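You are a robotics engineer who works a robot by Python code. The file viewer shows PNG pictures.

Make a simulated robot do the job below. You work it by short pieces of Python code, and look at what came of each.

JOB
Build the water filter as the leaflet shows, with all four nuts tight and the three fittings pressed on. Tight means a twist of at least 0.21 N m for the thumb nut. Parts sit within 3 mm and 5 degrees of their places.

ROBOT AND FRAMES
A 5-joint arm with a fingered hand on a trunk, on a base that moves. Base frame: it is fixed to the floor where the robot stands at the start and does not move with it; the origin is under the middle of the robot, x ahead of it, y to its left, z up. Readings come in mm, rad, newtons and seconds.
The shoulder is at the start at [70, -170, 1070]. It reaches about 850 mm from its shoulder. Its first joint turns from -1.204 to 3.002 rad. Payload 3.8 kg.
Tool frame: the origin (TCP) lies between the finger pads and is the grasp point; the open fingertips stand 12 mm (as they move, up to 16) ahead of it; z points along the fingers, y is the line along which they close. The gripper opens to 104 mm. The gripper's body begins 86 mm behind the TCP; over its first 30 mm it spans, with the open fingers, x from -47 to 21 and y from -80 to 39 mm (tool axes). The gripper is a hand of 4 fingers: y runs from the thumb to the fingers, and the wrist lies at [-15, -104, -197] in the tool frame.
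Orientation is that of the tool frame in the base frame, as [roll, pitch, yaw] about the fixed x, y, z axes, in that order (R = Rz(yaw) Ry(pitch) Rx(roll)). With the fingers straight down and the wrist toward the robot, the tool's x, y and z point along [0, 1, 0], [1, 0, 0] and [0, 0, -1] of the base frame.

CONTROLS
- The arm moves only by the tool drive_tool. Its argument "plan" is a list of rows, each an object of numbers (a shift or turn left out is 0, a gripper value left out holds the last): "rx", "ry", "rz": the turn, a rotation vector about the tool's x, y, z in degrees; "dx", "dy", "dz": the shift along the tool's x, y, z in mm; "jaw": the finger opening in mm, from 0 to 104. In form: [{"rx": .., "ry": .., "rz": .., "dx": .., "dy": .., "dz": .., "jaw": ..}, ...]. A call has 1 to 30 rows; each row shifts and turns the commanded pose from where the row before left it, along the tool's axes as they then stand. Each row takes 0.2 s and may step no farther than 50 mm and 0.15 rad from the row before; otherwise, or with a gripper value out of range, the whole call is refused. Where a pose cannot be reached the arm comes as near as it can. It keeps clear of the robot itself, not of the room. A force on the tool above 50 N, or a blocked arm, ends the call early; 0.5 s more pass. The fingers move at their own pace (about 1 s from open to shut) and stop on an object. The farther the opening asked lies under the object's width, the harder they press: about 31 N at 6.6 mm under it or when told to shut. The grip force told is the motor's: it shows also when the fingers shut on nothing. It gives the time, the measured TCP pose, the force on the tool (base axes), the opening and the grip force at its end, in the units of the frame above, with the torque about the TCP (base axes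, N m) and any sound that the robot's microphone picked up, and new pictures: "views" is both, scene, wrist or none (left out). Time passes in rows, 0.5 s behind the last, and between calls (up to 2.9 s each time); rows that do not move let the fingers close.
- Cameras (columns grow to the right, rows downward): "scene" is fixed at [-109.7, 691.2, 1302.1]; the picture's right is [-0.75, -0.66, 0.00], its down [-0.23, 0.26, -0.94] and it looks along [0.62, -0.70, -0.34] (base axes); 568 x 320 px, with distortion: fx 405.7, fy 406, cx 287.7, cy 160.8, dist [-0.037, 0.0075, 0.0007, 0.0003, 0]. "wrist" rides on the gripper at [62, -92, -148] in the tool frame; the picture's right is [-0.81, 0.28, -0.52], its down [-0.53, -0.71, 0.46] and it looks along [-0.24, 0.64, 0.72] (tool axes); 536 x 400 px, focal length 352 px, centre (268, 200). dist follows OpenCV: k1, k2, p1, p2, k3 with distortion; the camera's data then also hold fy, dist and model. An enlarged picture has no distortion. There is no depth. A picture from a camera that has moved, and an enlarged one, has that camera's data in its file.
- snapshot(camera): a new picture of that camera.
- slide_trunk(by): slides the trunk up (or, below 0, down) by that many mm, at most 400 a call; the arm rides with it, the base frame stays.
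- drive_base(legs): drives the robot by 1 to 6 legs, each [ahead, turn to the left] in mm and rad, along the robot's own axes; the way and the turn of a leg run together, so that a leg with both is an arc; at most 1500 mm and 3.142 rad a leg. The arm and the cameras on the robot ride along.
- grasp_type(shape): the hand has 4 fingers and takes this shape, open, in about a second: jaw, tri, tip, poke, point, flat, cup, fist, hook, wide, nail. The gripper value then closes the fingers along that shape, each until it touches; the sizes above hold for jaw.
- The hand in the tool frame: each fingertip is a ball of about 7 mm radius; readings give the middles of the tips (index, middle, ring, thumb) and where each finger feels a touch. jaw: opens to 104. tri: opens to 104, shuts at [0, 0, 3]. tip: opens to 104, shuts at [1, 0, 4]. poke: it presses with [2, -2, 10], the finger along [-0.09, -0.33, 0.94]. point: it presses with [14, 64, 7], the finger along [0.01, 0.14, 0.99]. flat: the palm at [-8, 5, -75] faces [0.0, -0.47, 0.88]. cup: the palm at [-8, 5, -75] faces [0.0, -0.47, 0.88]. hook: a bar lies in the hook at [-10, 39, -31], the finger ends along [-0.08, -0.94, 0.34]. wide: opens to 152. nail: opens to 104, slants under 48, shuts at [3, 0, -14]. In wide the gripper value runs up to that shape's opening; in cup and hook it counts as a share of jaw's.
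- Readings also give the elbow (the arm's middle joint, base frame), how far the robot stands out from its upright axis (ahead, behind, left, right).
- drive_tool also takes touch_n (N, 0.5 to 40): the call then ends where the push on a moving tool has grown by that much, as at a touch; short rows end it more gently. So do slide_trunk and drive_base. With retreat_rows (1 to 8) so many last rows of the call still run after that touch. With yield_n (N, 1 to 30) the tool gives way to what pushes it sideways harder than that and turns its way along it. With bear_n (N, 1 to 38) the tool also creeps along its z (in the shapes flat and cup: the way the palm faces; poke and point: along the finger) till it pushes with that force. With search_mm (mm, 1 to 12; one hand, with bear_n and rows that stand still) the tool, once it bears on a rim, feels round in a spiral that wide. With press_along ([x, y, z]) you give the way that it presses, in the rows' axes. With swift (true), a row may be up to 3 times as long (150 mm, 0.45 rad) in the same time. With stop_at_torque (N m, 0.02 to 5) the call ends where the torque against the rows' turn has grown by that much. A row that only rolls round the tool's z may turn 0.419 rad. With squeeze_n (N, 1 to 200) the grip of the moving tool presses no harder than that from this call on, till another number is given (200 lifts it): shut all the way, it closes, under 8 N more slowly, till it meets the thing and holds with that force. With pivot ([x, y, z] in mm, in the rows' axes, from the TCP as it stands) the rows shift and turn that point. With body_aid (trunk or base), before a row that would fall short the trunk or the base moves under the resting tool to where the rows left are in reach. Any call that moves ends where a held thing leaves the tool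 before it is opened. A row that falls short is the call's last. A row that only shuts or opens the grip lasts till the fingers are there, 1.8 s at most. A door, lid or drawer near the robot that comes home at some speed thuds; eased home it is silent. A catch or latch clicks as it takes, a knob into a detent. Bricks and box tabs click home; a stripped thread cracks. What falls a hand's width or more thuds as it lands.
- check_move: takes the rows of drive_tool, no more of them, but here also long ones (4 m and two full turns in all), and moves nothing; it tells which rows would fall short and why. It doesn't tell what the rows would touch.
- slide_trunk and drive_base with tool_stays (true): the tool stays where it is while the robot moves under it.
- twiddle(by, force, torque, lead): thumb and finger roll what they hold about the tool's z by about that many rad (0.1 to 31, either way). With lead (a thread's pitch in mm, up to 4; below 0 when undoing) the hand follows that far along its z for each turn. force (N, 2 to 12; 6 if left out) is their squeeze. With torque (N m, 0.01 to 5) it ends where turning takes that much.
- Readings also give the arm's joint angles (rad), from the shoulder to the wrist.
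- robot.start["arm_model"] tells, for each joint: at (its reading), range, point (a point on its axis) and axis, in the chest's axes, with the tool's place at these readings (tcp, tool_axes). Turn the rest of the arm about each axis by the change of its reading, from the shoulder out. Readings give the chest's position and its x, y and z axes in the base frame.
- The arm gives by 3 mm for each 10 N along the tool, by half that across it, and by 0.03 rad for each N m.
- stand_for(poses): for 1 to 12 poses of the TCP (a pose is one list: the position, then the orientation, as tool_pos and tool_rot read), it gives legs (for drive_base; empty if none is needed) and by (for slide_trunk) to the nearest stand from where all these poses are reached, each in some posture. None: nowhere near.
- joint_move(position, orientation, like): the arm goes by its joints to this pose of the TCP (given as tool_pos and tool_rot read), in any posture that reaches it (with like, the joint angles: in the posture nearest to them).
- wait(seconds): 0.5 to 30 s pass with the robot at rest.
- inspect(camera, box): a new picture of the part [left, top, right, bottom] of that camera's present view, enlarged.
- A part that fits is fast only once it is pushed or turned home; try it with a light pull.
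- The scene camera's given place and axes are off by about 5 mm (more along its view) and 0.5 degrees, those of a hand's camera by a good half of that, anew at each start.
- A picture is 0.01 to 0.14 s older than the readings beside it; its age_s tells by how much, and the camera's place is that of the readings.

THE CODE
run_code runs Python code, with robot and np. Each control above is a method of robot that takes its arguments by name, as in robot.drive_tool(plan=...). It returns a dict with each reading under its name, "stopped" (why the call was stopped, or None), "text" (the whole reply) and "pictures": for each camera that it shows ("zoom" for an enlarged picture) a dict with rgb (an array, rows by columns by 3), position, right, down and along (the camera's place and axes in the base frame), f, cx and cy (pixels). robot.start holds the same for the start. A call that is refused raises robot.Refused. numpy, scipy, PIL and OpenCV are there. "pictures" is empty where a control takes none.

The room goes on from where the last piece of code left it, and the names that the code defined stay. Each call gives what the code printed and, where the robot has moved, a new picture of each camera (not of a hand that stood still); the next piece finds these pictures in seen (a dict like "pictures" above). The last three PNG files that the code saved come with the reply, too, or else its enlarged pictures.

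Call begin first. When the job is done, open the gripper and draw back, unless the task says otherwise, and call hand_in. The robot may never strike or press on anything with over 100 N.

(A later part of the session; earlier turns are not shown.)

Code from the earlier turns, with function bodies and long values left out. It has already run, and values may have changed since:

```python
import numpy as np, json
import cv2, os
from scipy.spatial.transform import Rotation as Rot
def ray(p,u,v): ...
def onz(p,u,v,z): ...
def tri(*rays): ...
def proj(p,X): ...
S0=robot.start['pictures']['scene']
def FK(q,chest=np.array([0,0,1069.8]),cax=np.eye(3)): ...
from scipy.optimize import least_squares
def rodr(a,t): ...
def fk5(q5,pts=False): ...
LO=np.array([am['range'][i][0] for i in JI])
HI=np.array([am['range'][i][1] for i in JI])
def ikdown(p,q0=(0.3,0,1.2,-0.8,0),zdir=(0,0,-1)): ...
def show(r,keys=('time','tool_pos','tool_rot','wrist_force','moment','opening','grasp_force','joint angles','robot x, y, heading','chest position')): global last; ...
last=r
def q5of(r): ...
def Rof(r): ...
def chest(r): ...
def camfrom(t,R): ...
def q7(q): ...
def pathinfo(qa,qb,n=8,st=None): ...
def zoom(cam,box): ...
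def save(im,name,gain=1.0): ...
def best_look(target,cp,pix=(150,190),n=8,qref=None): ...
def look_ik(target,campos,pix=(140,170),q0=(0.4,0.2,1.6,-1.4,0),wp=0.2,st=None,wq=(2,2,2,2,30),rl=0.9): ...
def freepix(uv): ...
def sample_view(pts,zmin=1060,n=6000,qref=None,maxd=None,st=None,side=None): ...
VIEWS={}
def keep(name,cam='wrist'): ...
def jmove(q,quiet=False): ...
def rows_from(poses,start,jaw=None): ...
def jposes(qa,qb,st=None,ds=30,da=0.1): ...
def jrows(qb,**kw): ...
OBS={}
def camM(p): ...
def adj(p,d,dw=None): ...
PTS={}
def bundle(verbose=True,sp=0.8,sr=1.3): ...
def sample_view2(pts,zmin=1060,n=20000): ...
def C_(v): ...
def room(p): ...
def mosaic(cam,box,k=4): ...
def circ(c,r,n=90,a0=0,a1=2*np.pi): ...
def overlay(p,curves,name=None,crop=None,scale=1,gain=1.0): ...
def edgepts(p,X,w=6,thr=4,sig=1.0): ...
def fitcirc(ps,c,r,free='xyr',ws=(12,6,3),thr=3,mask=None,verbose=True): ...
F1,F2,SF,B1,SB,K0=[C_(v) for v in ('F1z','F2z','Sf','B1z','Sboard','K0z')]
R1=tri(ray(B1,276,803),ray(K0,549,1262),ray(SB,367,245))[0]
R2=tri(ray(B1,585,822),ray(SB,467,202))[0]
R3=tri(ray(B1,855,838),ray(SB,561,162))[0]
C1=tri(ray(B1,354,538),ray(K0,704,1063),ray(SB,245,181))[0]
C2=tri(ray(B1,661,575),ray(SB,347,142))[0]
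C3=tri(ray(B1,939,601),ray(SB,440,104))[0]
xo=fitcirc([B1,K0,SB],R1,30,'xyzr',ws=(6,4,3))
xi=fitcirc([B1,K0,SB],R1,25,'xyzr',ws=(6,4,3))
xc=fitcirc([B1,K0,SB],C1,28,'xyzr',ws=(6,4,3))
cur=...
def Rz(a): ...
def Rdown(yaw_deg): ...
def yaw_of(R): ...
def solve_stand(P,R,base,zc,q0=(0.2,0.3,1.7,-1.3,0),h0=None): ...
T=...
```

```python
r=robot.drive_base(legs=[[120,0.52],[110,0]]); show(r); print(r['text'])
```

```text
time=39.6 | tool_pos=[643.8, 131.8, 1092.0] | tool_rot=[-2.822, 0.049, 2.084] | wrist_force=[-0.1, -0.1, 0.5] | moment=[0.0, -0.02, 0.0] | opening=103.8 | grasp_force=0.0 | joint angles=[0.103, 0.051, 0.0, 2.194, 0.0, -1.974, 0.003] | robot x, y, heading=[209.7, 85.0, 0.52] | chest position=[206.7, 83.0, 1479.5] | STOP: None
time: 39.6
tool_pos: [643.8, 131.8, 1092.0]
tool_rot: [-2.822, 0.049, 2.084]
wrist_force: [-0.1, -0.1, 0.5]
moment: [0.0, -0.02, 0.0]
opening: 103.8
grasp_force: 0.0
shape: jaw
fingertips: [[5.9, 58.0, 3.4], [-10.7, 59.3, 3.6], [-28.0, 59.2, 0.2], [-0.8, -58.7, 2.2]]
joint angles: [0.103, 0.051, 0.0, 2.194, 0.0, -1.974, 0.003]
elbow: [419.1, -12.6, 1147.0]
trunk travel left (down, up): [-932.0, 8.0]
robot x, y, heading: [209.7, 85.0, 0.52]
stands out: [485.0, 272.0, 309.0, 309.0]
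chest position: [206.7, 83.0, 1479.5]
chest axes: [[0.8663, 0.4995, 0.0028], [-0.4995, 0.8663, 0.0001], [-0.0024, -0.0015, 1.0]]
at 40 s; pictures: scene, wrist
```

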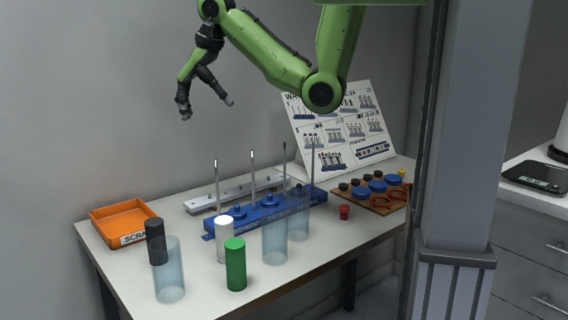

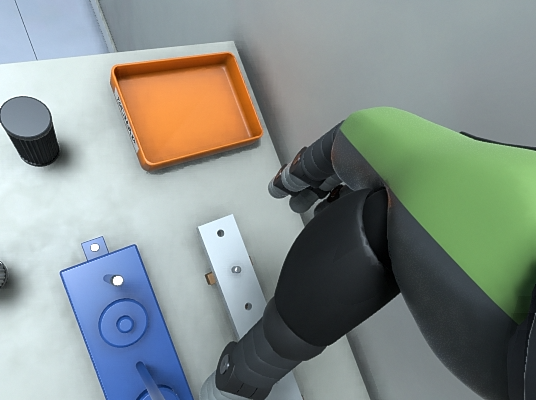

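```python
show(robot.wait(seconds=1.5)); print(last['chest axes'])
VIEWS['L1z']=mosaic('wrist',[0,80,280,400],4)
p=C_(VIEWS['L1z'])
overlay(p,[np.array([PTS[n]]) for n in ('rod1','sp1','h1','h2','st1','bcLF','bcLB')],'a.png')
print({n:proj(p,PTS[n]).round(1).tolist() for n in ('rod1','sp1','h1','h2','st1','bcLF','bcLB')})
```

```text
time=41.1 | tool_pos=[646.2, 135.6, 1089.6] | tool_rot=[-2.82, 0.048, 2.085] | wrist_force=[0.1, -0.9, -0.4] | moment=[-0.02, 0.01, 0.02] | opening=103.8 | grasp_force=0.2 | joint angles=[0.103, 0.051, 0.0, 2.194, 0.0, -1.974, 0.003] | robot x, y, heading=[209.8, 85.1, 0.52] | chest position=[208.6, 86.6, 1479.0] | STOP: None
[[0.8658, 0.5004, 0.0], [-0.5004, 0.8658, 0.0002], [0.0001, -0.0001, 1.0]]
{'rod1': [[465.8, 816.5]], 'sp1': [[500.1, 988.6]], 'h1': [[883.2, 617.4]], 'h2': [[993.7, 911.8]], 'st1': [[952.2, 765.3]], 'bcLF': [[793.2, 592.7]], 'bcLB': [[931.3, 541.5]]}
at 41 s; pictures: scene, wrist, a.png
```

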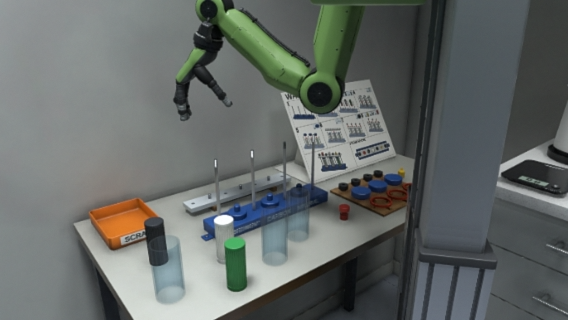

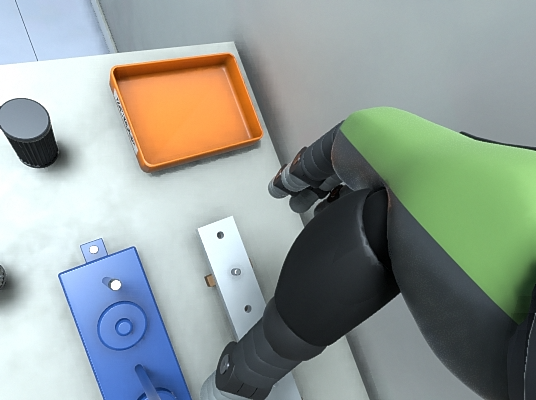

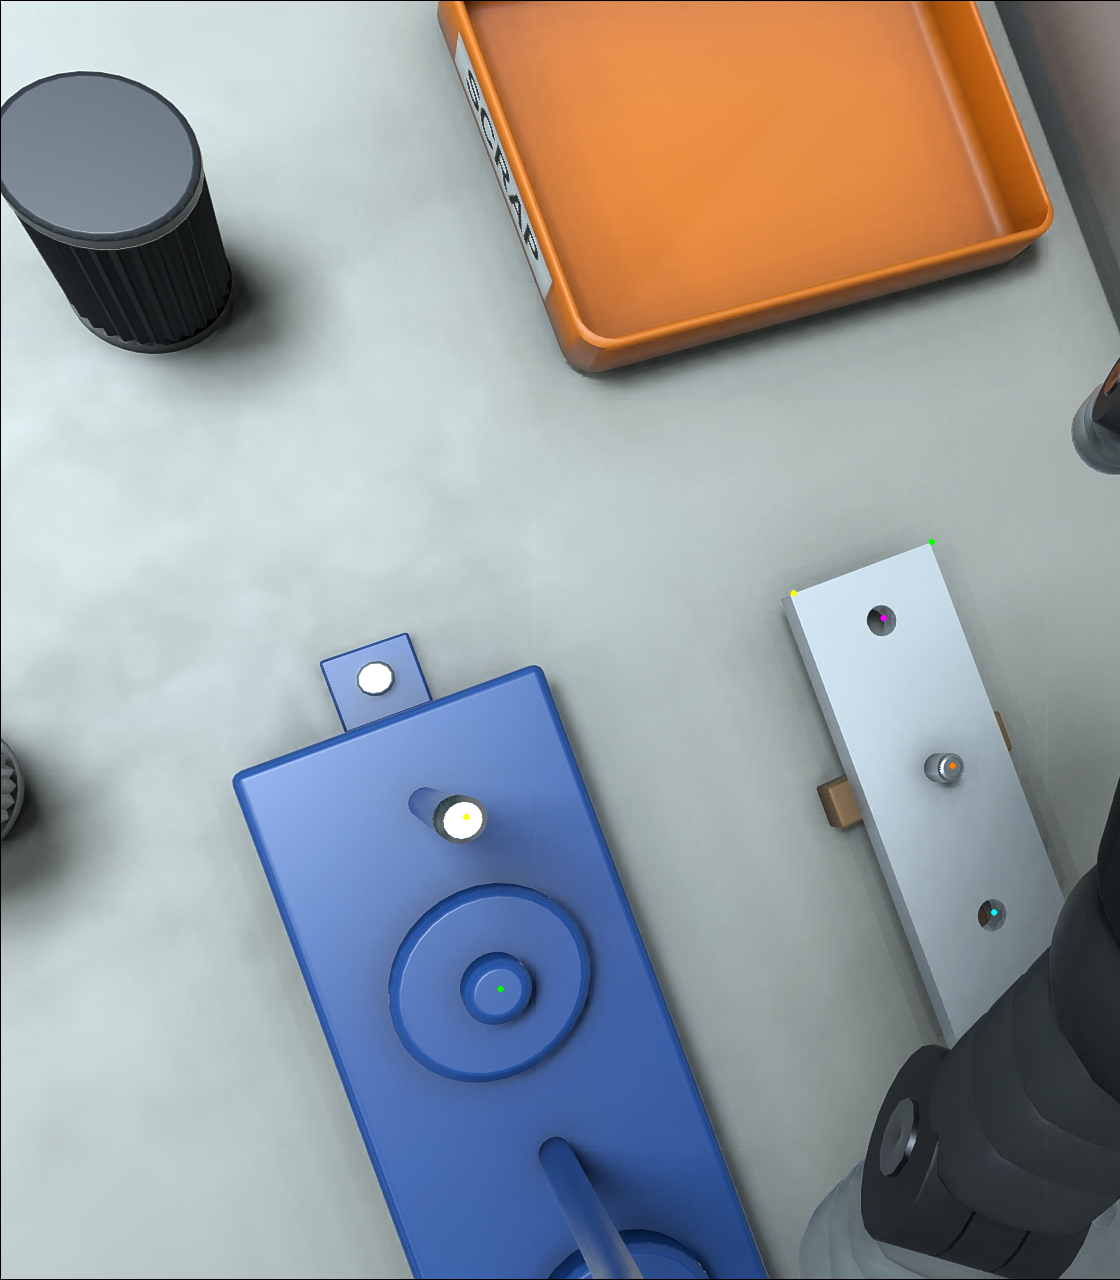

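```python
OBS['L1z']=dict(rod1=(463,819),sp1=(498,988),h1=(881,620),h2=(992,915),st1=(950,766),bcLF=(791,594),bcLB=(931,543),scrL=(376,678)); OBS['Sf']['scrL']=(188,635)
r=robot.drive_base(legs=[[0,-0.52-np.radians(22)],[-227,0]]); show(r)
show(robot.wait(seconds=1.5))
VIEWS['M1z']=mosaic('wrist',[0,0,380,400],4)
p=C_(VIEWS['M1z'])
overlay(p,[np.array([PTS[n]]) for n in PTS],'a.png')
```

```text
time=45.3 | tool_pos=[313.3, -145.1, 1090.8] | tool_rot=[-2.819, 0.05, 1.184] | wrist_force=[0.5, 0.2, 0.4] | moment=[0.02, 0.04, 0.0] | opening=103.8 | grasp_force=0.0 | joint angles=[0.103, 0.051, 0.0, 2.194, 0.0, -1.974, 0.003] | robot x, y, heading=[0.6, 167.4, -0.378] | chest position=[4.6, 166.8, 1479.3] | STOP: None
time=46.8 | tool_pos=[311.6, -144.0, 1089.6] | tool_rot=[-2.821, 0.05, 1.182] | wrist_force=[0.1, 0.6, 0.7] | moment=[-0.04, 0.0, -0.01] | opening=103.8 | grasp_force=0.0 | joint angles=[0.103, 0.051, 0.0, 2.194, 0.0, -1.974, 0.003] | robot x, y, heading=[0.5, 167.4, -0.378] | chest position=[1.6, 168.8, 1478.9] | STOP: None
at 47 s; pictures: scene, wrist, a.png
```

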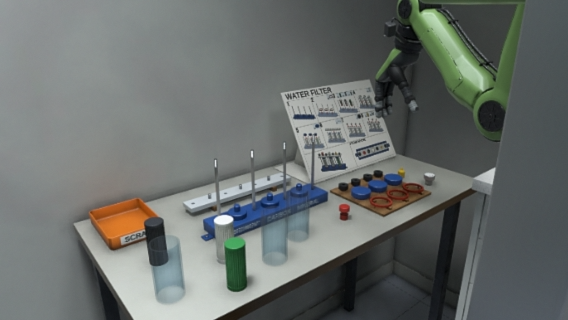

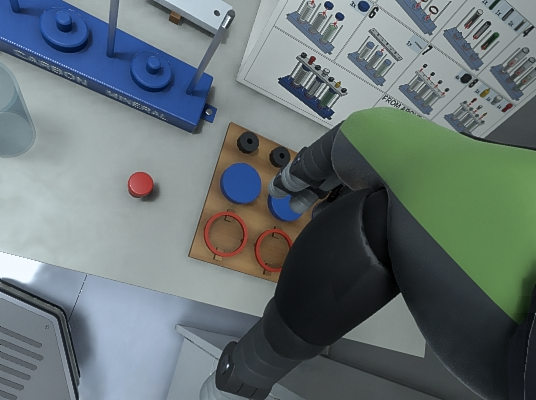

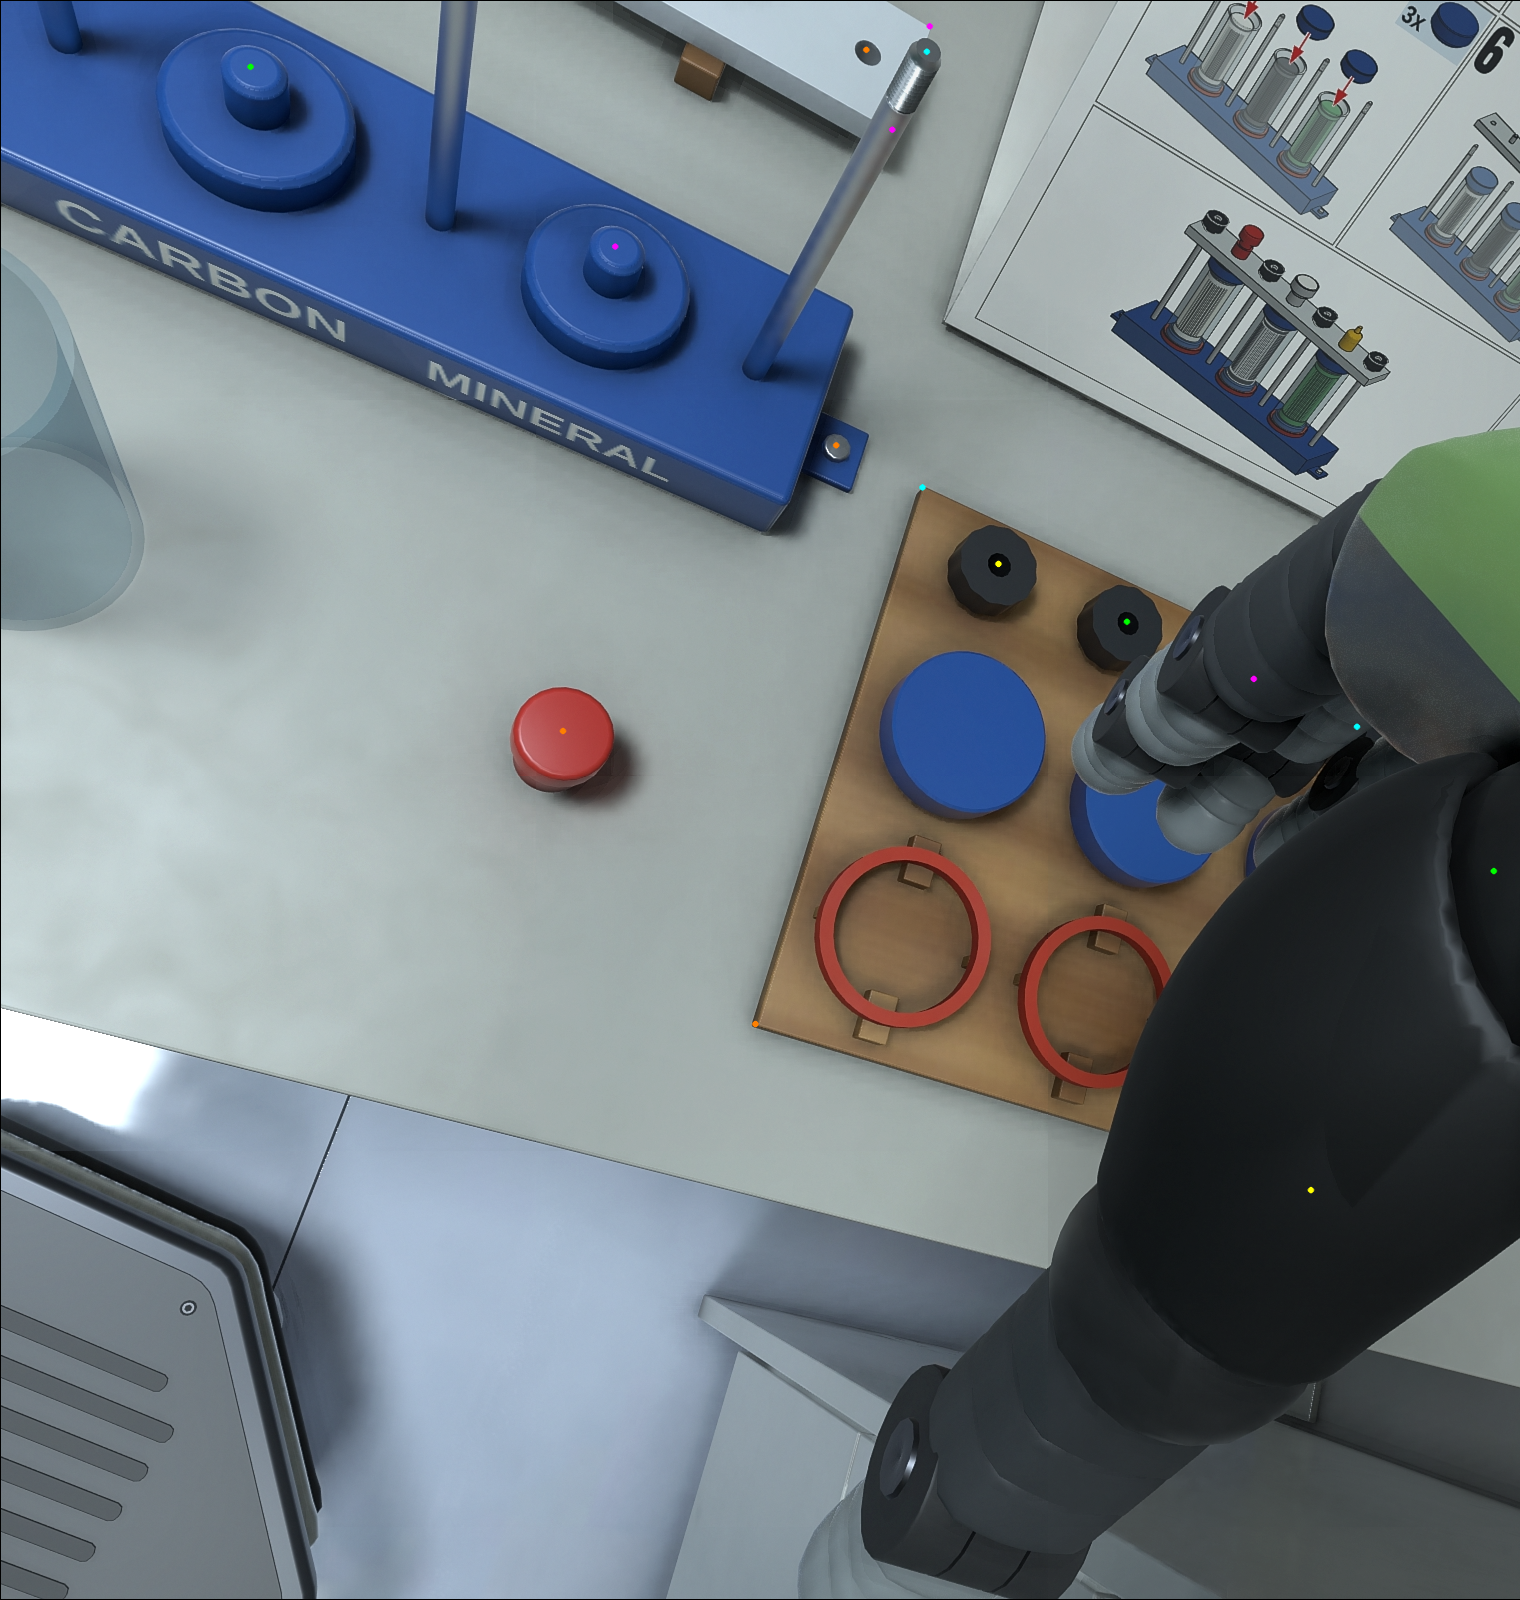

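```python
OBS['M1z']=dict(sp2=(253,69),sp3=(616,249),rod4=(928,51),h4=(868,52),scrR=(837,446),n1=(999,565),n2=(1128,623),bdLB=(923,489),bdLF=(755,1025),red=(563,733))
def heading(st=None):
    C=chest(st or last)[1]; return np.degrees(np.arctan2(C[1,0],C[0,0]))
def turn_to(h,wait=1.5):
    d=h-heading()
    r=robot.drive_base(legs=[[0,float(np.radians(d))]]); 
    if r['stopped']: print('STOP',r['stopped'])
    show(robot.wait(seconds=wait),keys=('time','tool_pos','robot x, y, heading','opening','grasp_force'))
turn_to(25)
VIEWS['N1z']=mosaic('wrist',[0,0,330,400],4)
p=C_(VIEWS['N1z'])
overlay(p,[np.array([PTS[n]]) for n in PTS],'a.png')
VIEWS['Sl']=mosaic('scene',[135,175,325,315],6); save(VIEWS['Sl'],'b.png')
```

```text
time=51.0 | tool_pos=[441.2, 171.0, 1090.1] | robot x, y, heading=[2.4, 166.3, 0.415] | opening=103.8 | grasp_force=0.1 | STOP: None
at 51 s; pictures: scene, wrist, a.png, b.png
```

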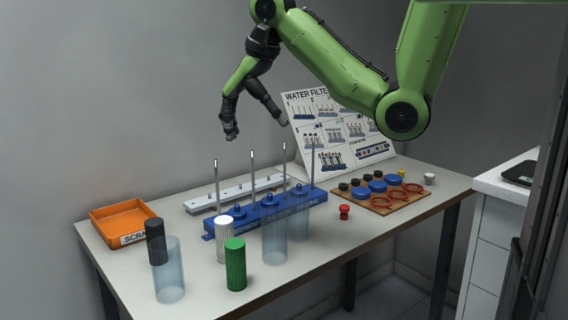

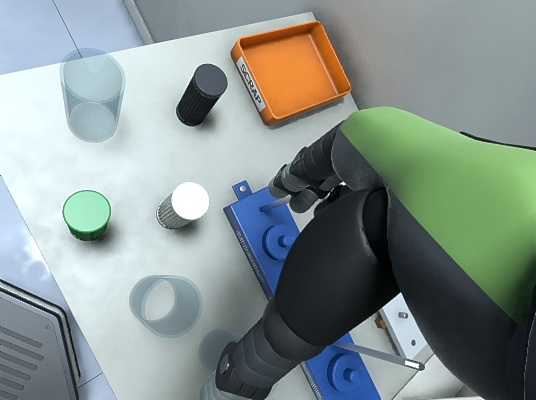

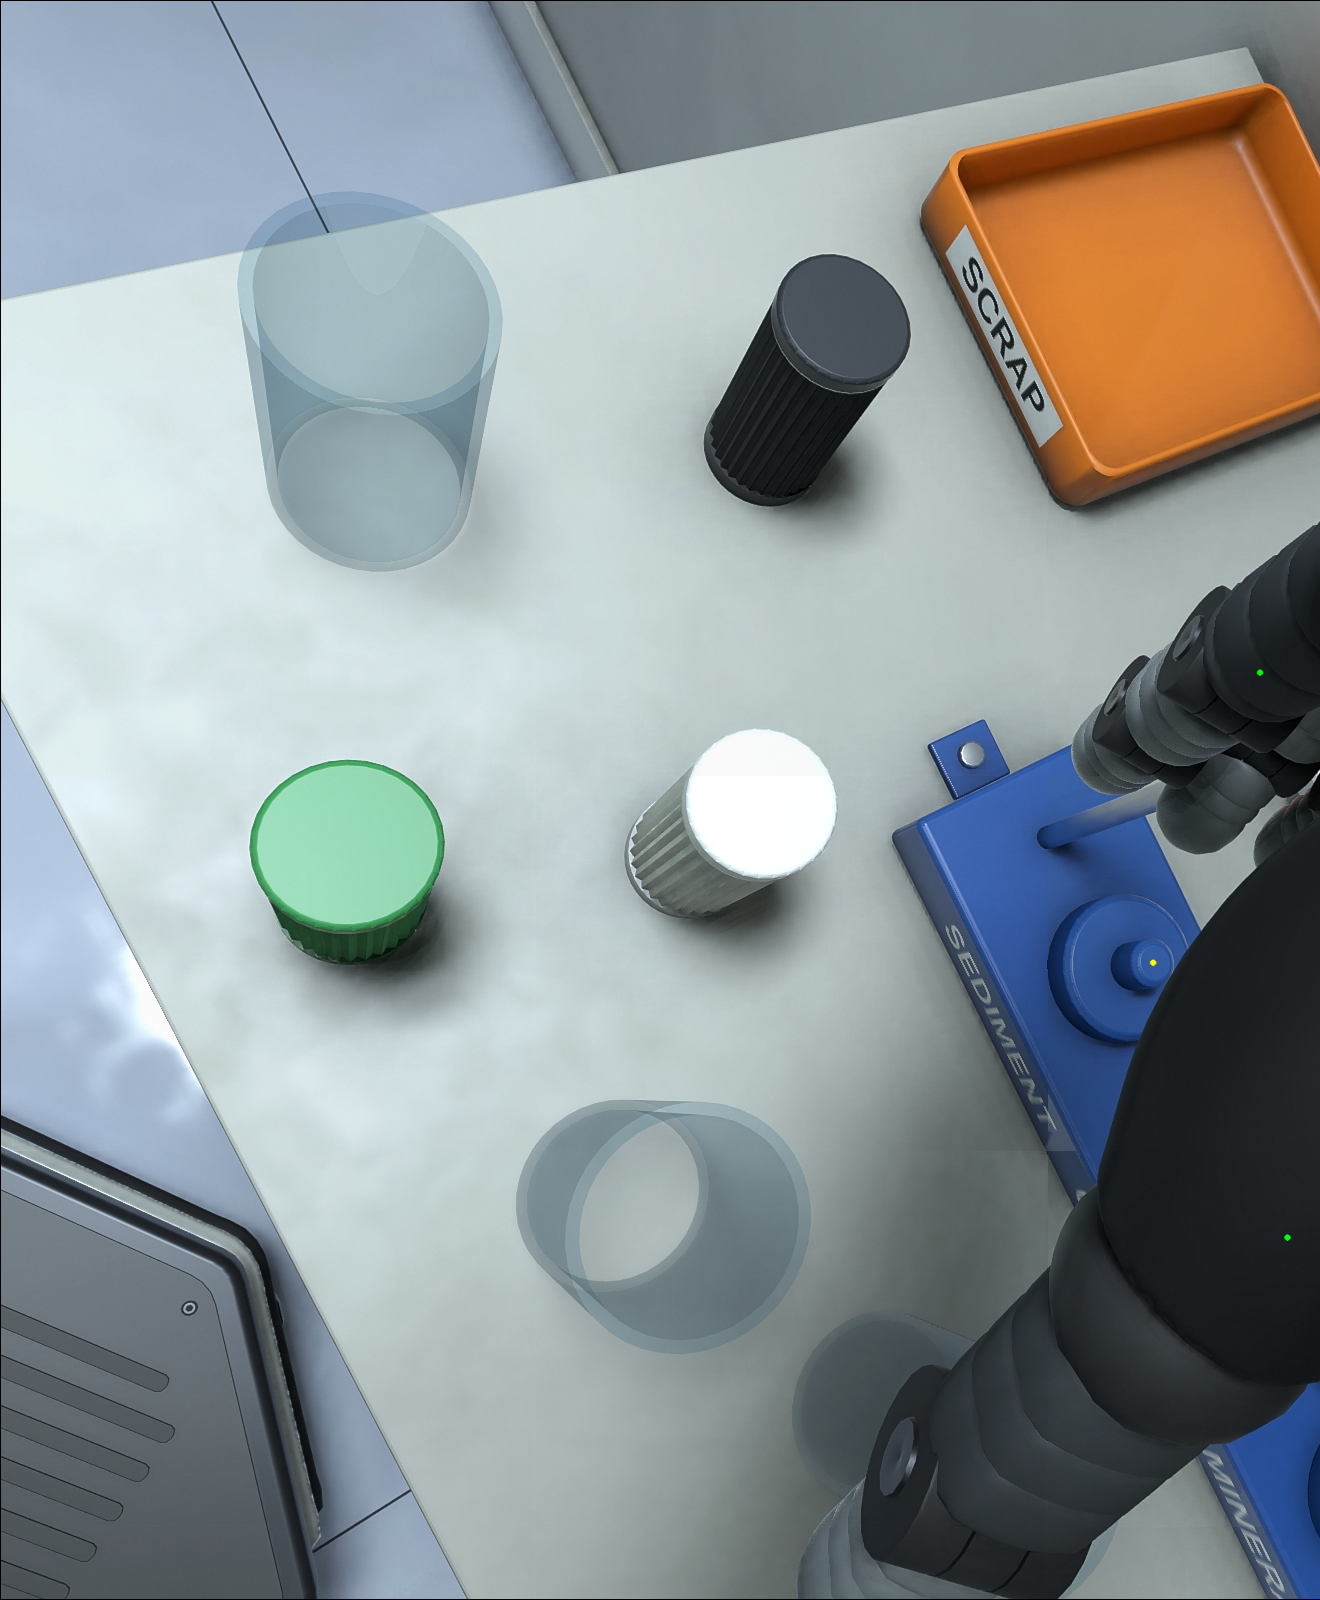

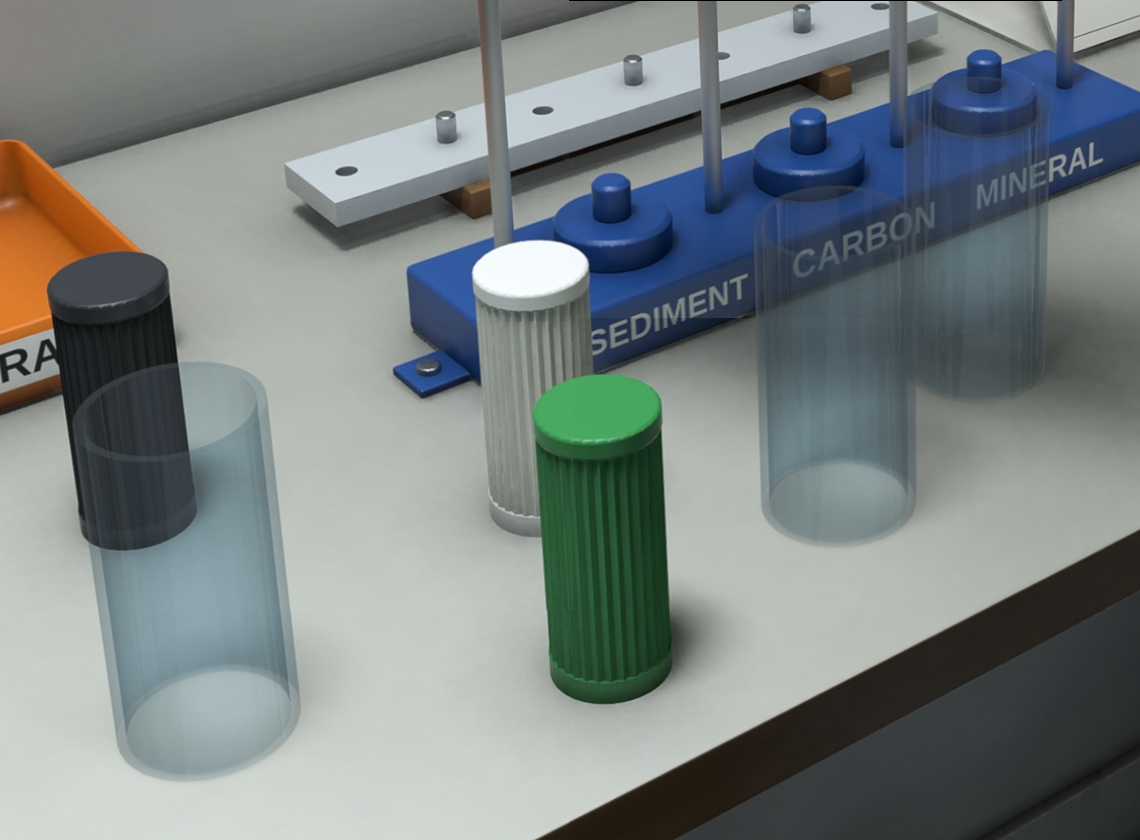

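```python
OBS['N1z']=dict(sp1=(1152,963),scrL=(972,754),green=(347,844),white=(761,804),black=(843,318))
OBS['Sl']=dict(green=(597,410),white=(530,269),black=(108,280),sp1=(610,179),scrL=(428,365),h1=(346,171))
bundle()
N1,SL,F2,M1,B1,K0,SB=[C_(v) for v in ('N1z','Sl','F2z','M1z','B1z','K0z','Sboard')]
T1=tri(ray(N1,370,299),ray(SL,170,412))[0];T2=tri(ray(N1,688,1227),ray(SL,831,220))[0];T3=tri(ray(F2,315,603),ray(SL,980,105))[0]
print(T1,T2,T3)
cur=[]
for n in ('green','white','black'):
    x=fitcirc([N1,SL],PTS[n]-[0,0,1],20,'xyzr',ws=(6,4,3),thr=2); cur+=[circ(x[:3],x[3]),circ([*x[:2],800],x[3])]
for T_,ps in ((T1,[N1,SL]),(T2,[N1,SL]),(T3,[F2,SL])):
    x=fitcirc(ps,T_,28,'xyzr',ws=(6,4,3),thr=1.5); y=fitcirc(ps,x[:3],25,'xyzr',ws=(4,3),thr=1.5); cur+=[circ(x[:3],x[3]),circ(y[:3],y[3]),circ([*x[:2],800],x[3])]
overlay(N1,cur,'a.png',crop=(200,150,1000,1550)); overlay(SL,cur,'b.png')
```

```text
wrist [ 0.936 -1.46   2.807  0.697  0.731 -0.489] +- [1.419 1.046 1.949 1.825 1.996 1.806]
scene [-0.447 -2.317  0.888 -4.922 -5.102  0.559] +- [1.895 2.79  2.279 2.316 2.015 1.906]
F1z rms 0.5 max sp3 0.9 [-0.102  0.198  0.633  0.401 -0.408 -0.982]
B1z rms 0.4 max bdLF 0.8 [-0.012 -0.154 -0.98  -0.271 -1.077 -0.252]
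F2z rms 0.95 max sp2 1.7 [ 0.381 -0.276  0.54  -0.694  0.761  0.14 ]
Sf rms 0.71 max sp1 1.2 
Sboard rms 0.79 max bdLF 1.3 
K0z rms 0.85 max bdLF 1.4 [-0.514  0.196 -0.34  -0.485  0.969  0.002]
L1z rms 0.87 max sp1 1.5 [ 0.148  0.028  0.221  0.143 -0.35   0.091]
M1z rms 0.61 max rod4 1.0 [ 0.044  0.001 -0.048  0.282 -0.452  0.702]
N1z rms 0.63 max scrL 0.9 [ 0.018  0.02  -0.133 -0.193  0.247  0.318]
Sl rms 0.68 max sp1 1.2 
bcLB [753.7 151.  825.2] [1.4 1.4 2.3]
bcLF [704.9 158.9 824.9] [1.3 1.3 2.3]
bcRB [ 700.6 -180.2  825.8] [1.5 1.5 2.7]
bcRF [ 652.1 -172.1  825.4] [1.3 1.4 2.4]
bdLB [ 529.6 -206.7  806.1] [1.1 1.2 2.2]
bdLF [ 333.1 -175.1  806.2] [1.  1.1 2.2]
bdRF [ 298.4 -392.1  805.9] [1.3 1.4 2.4]
black [594.9 324.  896. ] [1.4 1.2 2.2]
green [406.6 266.7 895.4] [1.  1.1 2.2]
h1 [726.2 137.8 825.6] [1.4 1.3 2.3]
h2 [710.5  38.8 826. ] [1.3 1.3 2.3]
h3 [695.  -59.8 825.9] [1.4 1.3 2.5]
h4 [ 679.6 -158.5  825.6] [1.4 1.4 2.3]
n1 [ 500.1 -231.6  825.5] [1.1 1.2 2.2]
n2 [ 491.9 -283.8  825.8] [1.2 1.3 2.2]
n3 [ 483.4 -339.9  825.3] [1.3 1.3 2.3]
n4 [ 475.2 -388.7  825.5] [1.3 1.4 2.4]
red [406.8 -99.9 836.1] [0.9 1.  2.1]
rod1 [588.  159.4 990.9] [1.  1.1 2.1]
rod2 [572.6  60.8 990.8] [1.  1.1 2.1]
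rod3 [556.9 -37.9 990.4] [1.  1.  2.1]
rod4 [ 541.3 -136.9  990.4] [1.1 1.1 2.2]
scrL [593.7 196.1 806. ] [1.2 1.2 2.2]
scrR [ 535.7 -173.5  806. ] [1.1 1.2 2.2]
sp1 [580.1 110.3 859.2] [1.1 1.1 2.1]
sp2 [564.3  11.3 859.4] [1.1 1.1 2.2]
sp3 [549.1 -87.1 858.7] [1.1 1.1 2.2]
st1 [718.2  88.3 838.1] [1.3 1.3 2.3]
st2 [702.5 -10.3 838.3] [1.3 1.3 2.3]
st3 [ 686.9 -109.   838. ] [1.3 1.3 2.3]
white [492.5 221.9 895.6] [1.1 1.1 2.2]
yel [ 427.4 -452.5  833.5] [1.4 1.5 2.4]
[479.644 370.212 912.69 ] [414.976 150.893 913.919] [439.185  44.774 913.516]
[406.91 266.27 895.89  19.95] inl 183 / 240
[492.94 221.88 895.77  19.84] inl 202 / 240
[595.42 323.8  896.17  19.82] inl 190 / 240
[480.36 369.43 912.74  27.94] inl 200 / 240
[480.32 369.41 912.79  24.94] inl 198 / 240
[415.65 149.86 912.59  27.99] inl 185 / 240
[415.65 149.89 912.76  24.98] inl 159 / 240
[441.12  45.17 912.77  27.94] inl 166 / 240
[441.13  45.19 912.78  24.96] inl 143 / 240
at 51 s; pictures: a.png, b.png
```

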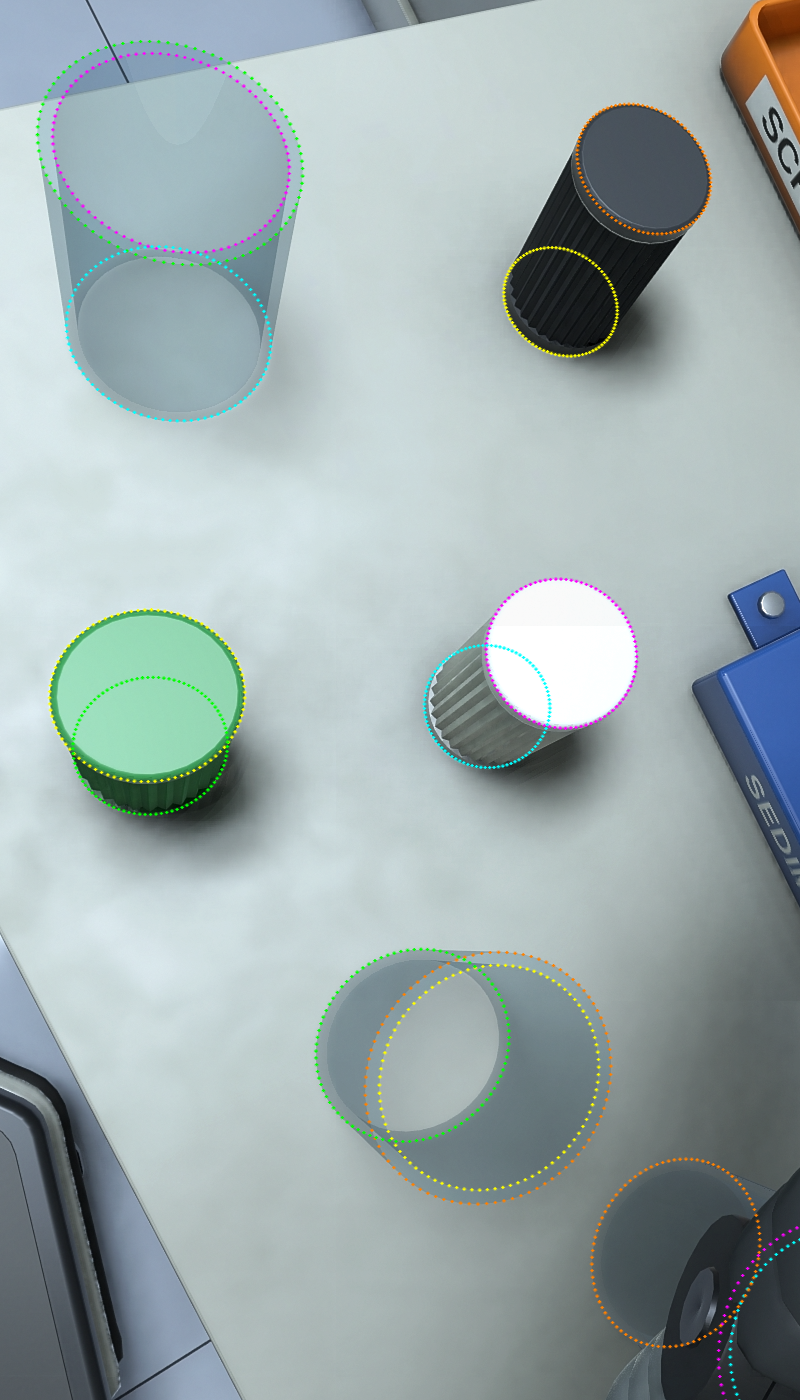

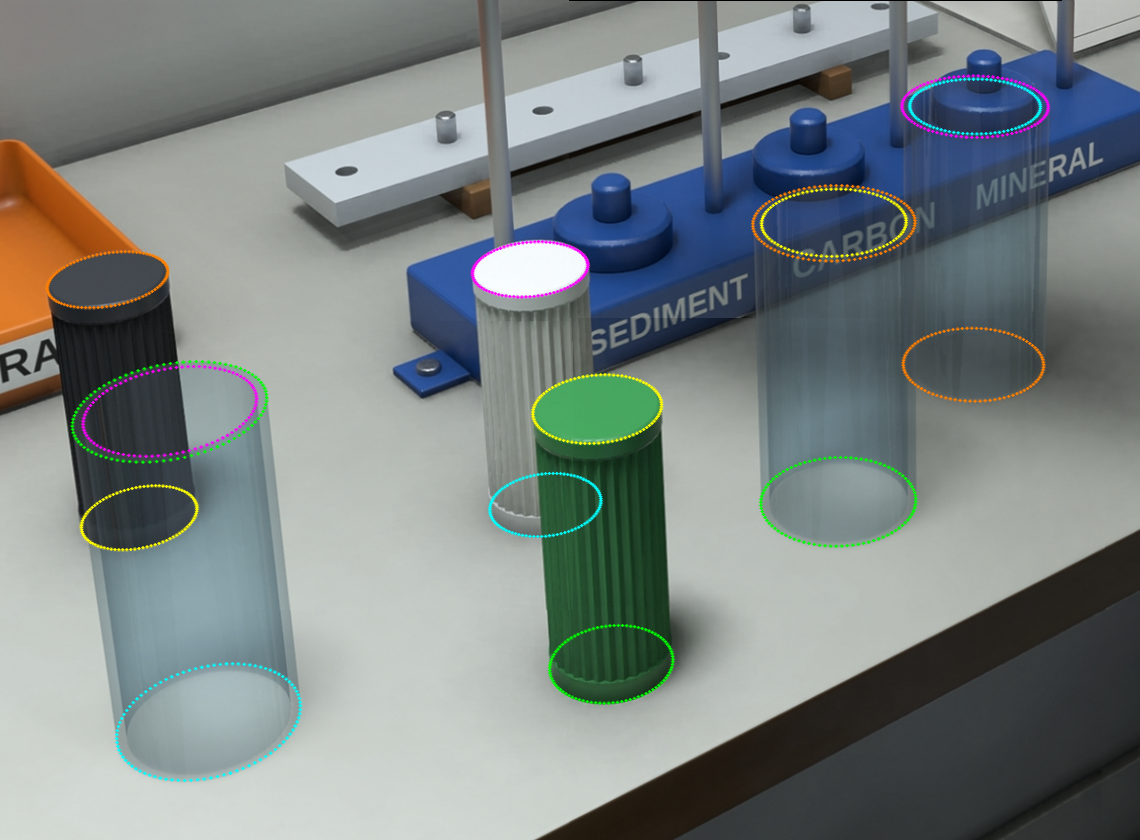

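```python
POS=dict(green=np.array([406.9,266.3]),white=np.array([492.9,221.9]),black=np.array([595.4,323.8]),tube1=np.array([480.3,369.4]),tube2=np.array([415.6,149.9]),tube3=np.array([441.1,45.2]))
def ik_world(P,zdir=(0,0,-1),st=None,q0=None):
    c,C=chest(st or last)
    C=Rz(np.arctan2(C[1,0],C[0,0]))
    q,e,psi=ikdown(C.T@(np.array(P,float)-c),q0 if q0 is not None else q5of(st or last),C.T@np.array(zdir,float))
    return q,e,yaw_of(C@fk5(q)[1])
q,e,yw=ik_world([520,240,1100]); print(q,e,yw)
r=jrows(q)
for sh in ('tri','tip','nail'):
    r=robot.grasp_type(shape=sh); print(sh,r['opening'],r['fingertips'])
    ims=[]
    for j in (70,56,30):
        r=robot.drive_tool(plan=[dict(jaw=j)],views='wrist'); last=r; print('  ',j,r['opening'],r['fingertips'])
        ims.append(r['pictures']['wrist']['rgb'])
        VIEWS[f'h_{sh}_{j}']=r['pictures']['wrist']
        u,v=proj(C_(S0),np.array(r['tool_pos'])+[0,0,70])[0]
        z=zoom('scene',[u-70,v-60,u+70,v+60]); VIEWS[f'hs_{sh}_{j}']=z
    top=np.hstack(ims); bot=np.hstack([cv2.resize(VIEWS[f'hs_{sh}_{j}']['rgb'],(536,302)) for j in (70,56,30)])
    save(np.vstack([top,bot]),f'{sh}.png',1.3)
```

```text
[ 0.165 -0.024  2.056 -1.576 -0.039] 2.3999999121393517e-05 25.953313181583038
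time=52.3 | tool_pos=[519.0, 238.4, 1100.7] | tool_rot=[3.14, 0.003, 2.026] | wrist_force=[0.0, -0.6, -0.2] | moment=[-0.03, -0.03, 0.01] | opening=103.8 | grasp_force=0.0 | joint angles=[0.164, -0.024, 0.0, 2.056, 0.0, -1.574, -0.04] | robot x, y, heading=[2.4, 166.3, 0.415] | chest position=[1.8, 168.6, 1478.9] | STOP: None
tri 102.1 [[8.4, 58.2, 3.4], [-9.0, 58.3, 3.4], [-25.3, -6.8, -51.8], [-0.7, -59.4, 1.7]]
   70 68.2 [[9.1, 40.8, 3.8], [-9.2, 41.9, 3.9], [-25.8, -6.7, -55.2], [-0.2, -41.6, 3.2]]
   56 54.3 [[8.4, 35.0, 4.0], [-9.5, 35.1, 4.2], [-25.4, -6.9, -54.7], [0.2, -35.3, 3.1]]
   30 29.1 [[8.3, 21.6, 4.1], [-9.4, 21.8, 4.6], [-24.8, -7.6, -56.4], [0.0, -22.7, 3.5]]
tip 91.7 [[0.6, 57.8, 2.3], [-8.5, -3.7, -43.3], [-24.8, -7.6, -56.4], [0.0, -59.3, 1.9]]
   70 70.7 [[0.0, 42.0, 3.9], [-9.3, -4.0, -47.1], [-25.6, -6.8, -54.6], [-0.2, -42.7, 3.1]]
   56 52.0 [[0.0, 32.1, 3.9], [-9.3, -4.0, -47.1], [-25.6, -6.8, -54.6], [-0.1, -34.1, 2.9]]
   30 24.7 [[0.2, 20.4, 4.1], [-9.3, -4.0, -47.1], [-25.6, -6.8, -54.6], [0.1, -20.0, 3.1]]
nail 93.9 [[-0.4, 53.8, 4.2], [-9.3, -4.0, -47.1], [-25.6, -6.8, -54.6], [0.1, -58.8, 1.6]]
   70 70.8 [[0.5, 42.1, 2.7], [-9.3, -4.0, -47.1], [-25.6, -6.8, -54.6], [0.6, -43.4, 2.0]]
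   56 56.7 [[-0.3, 35.3, -8.1], [-9.3, -4.0, -47.1], [-25.6, -6.8, -54.6], [-0.2, -34.8, -9.5]]
   30 27.2 [[3.1, 20.4, -13.8], [-9.3, -4.0, -47.1], [-25.0, -6.5, -55.7], [2.6, -21.7, -15.0]]
at 66 s; pictures: scene, wrist, tri.png, tip.png, nail.png
```

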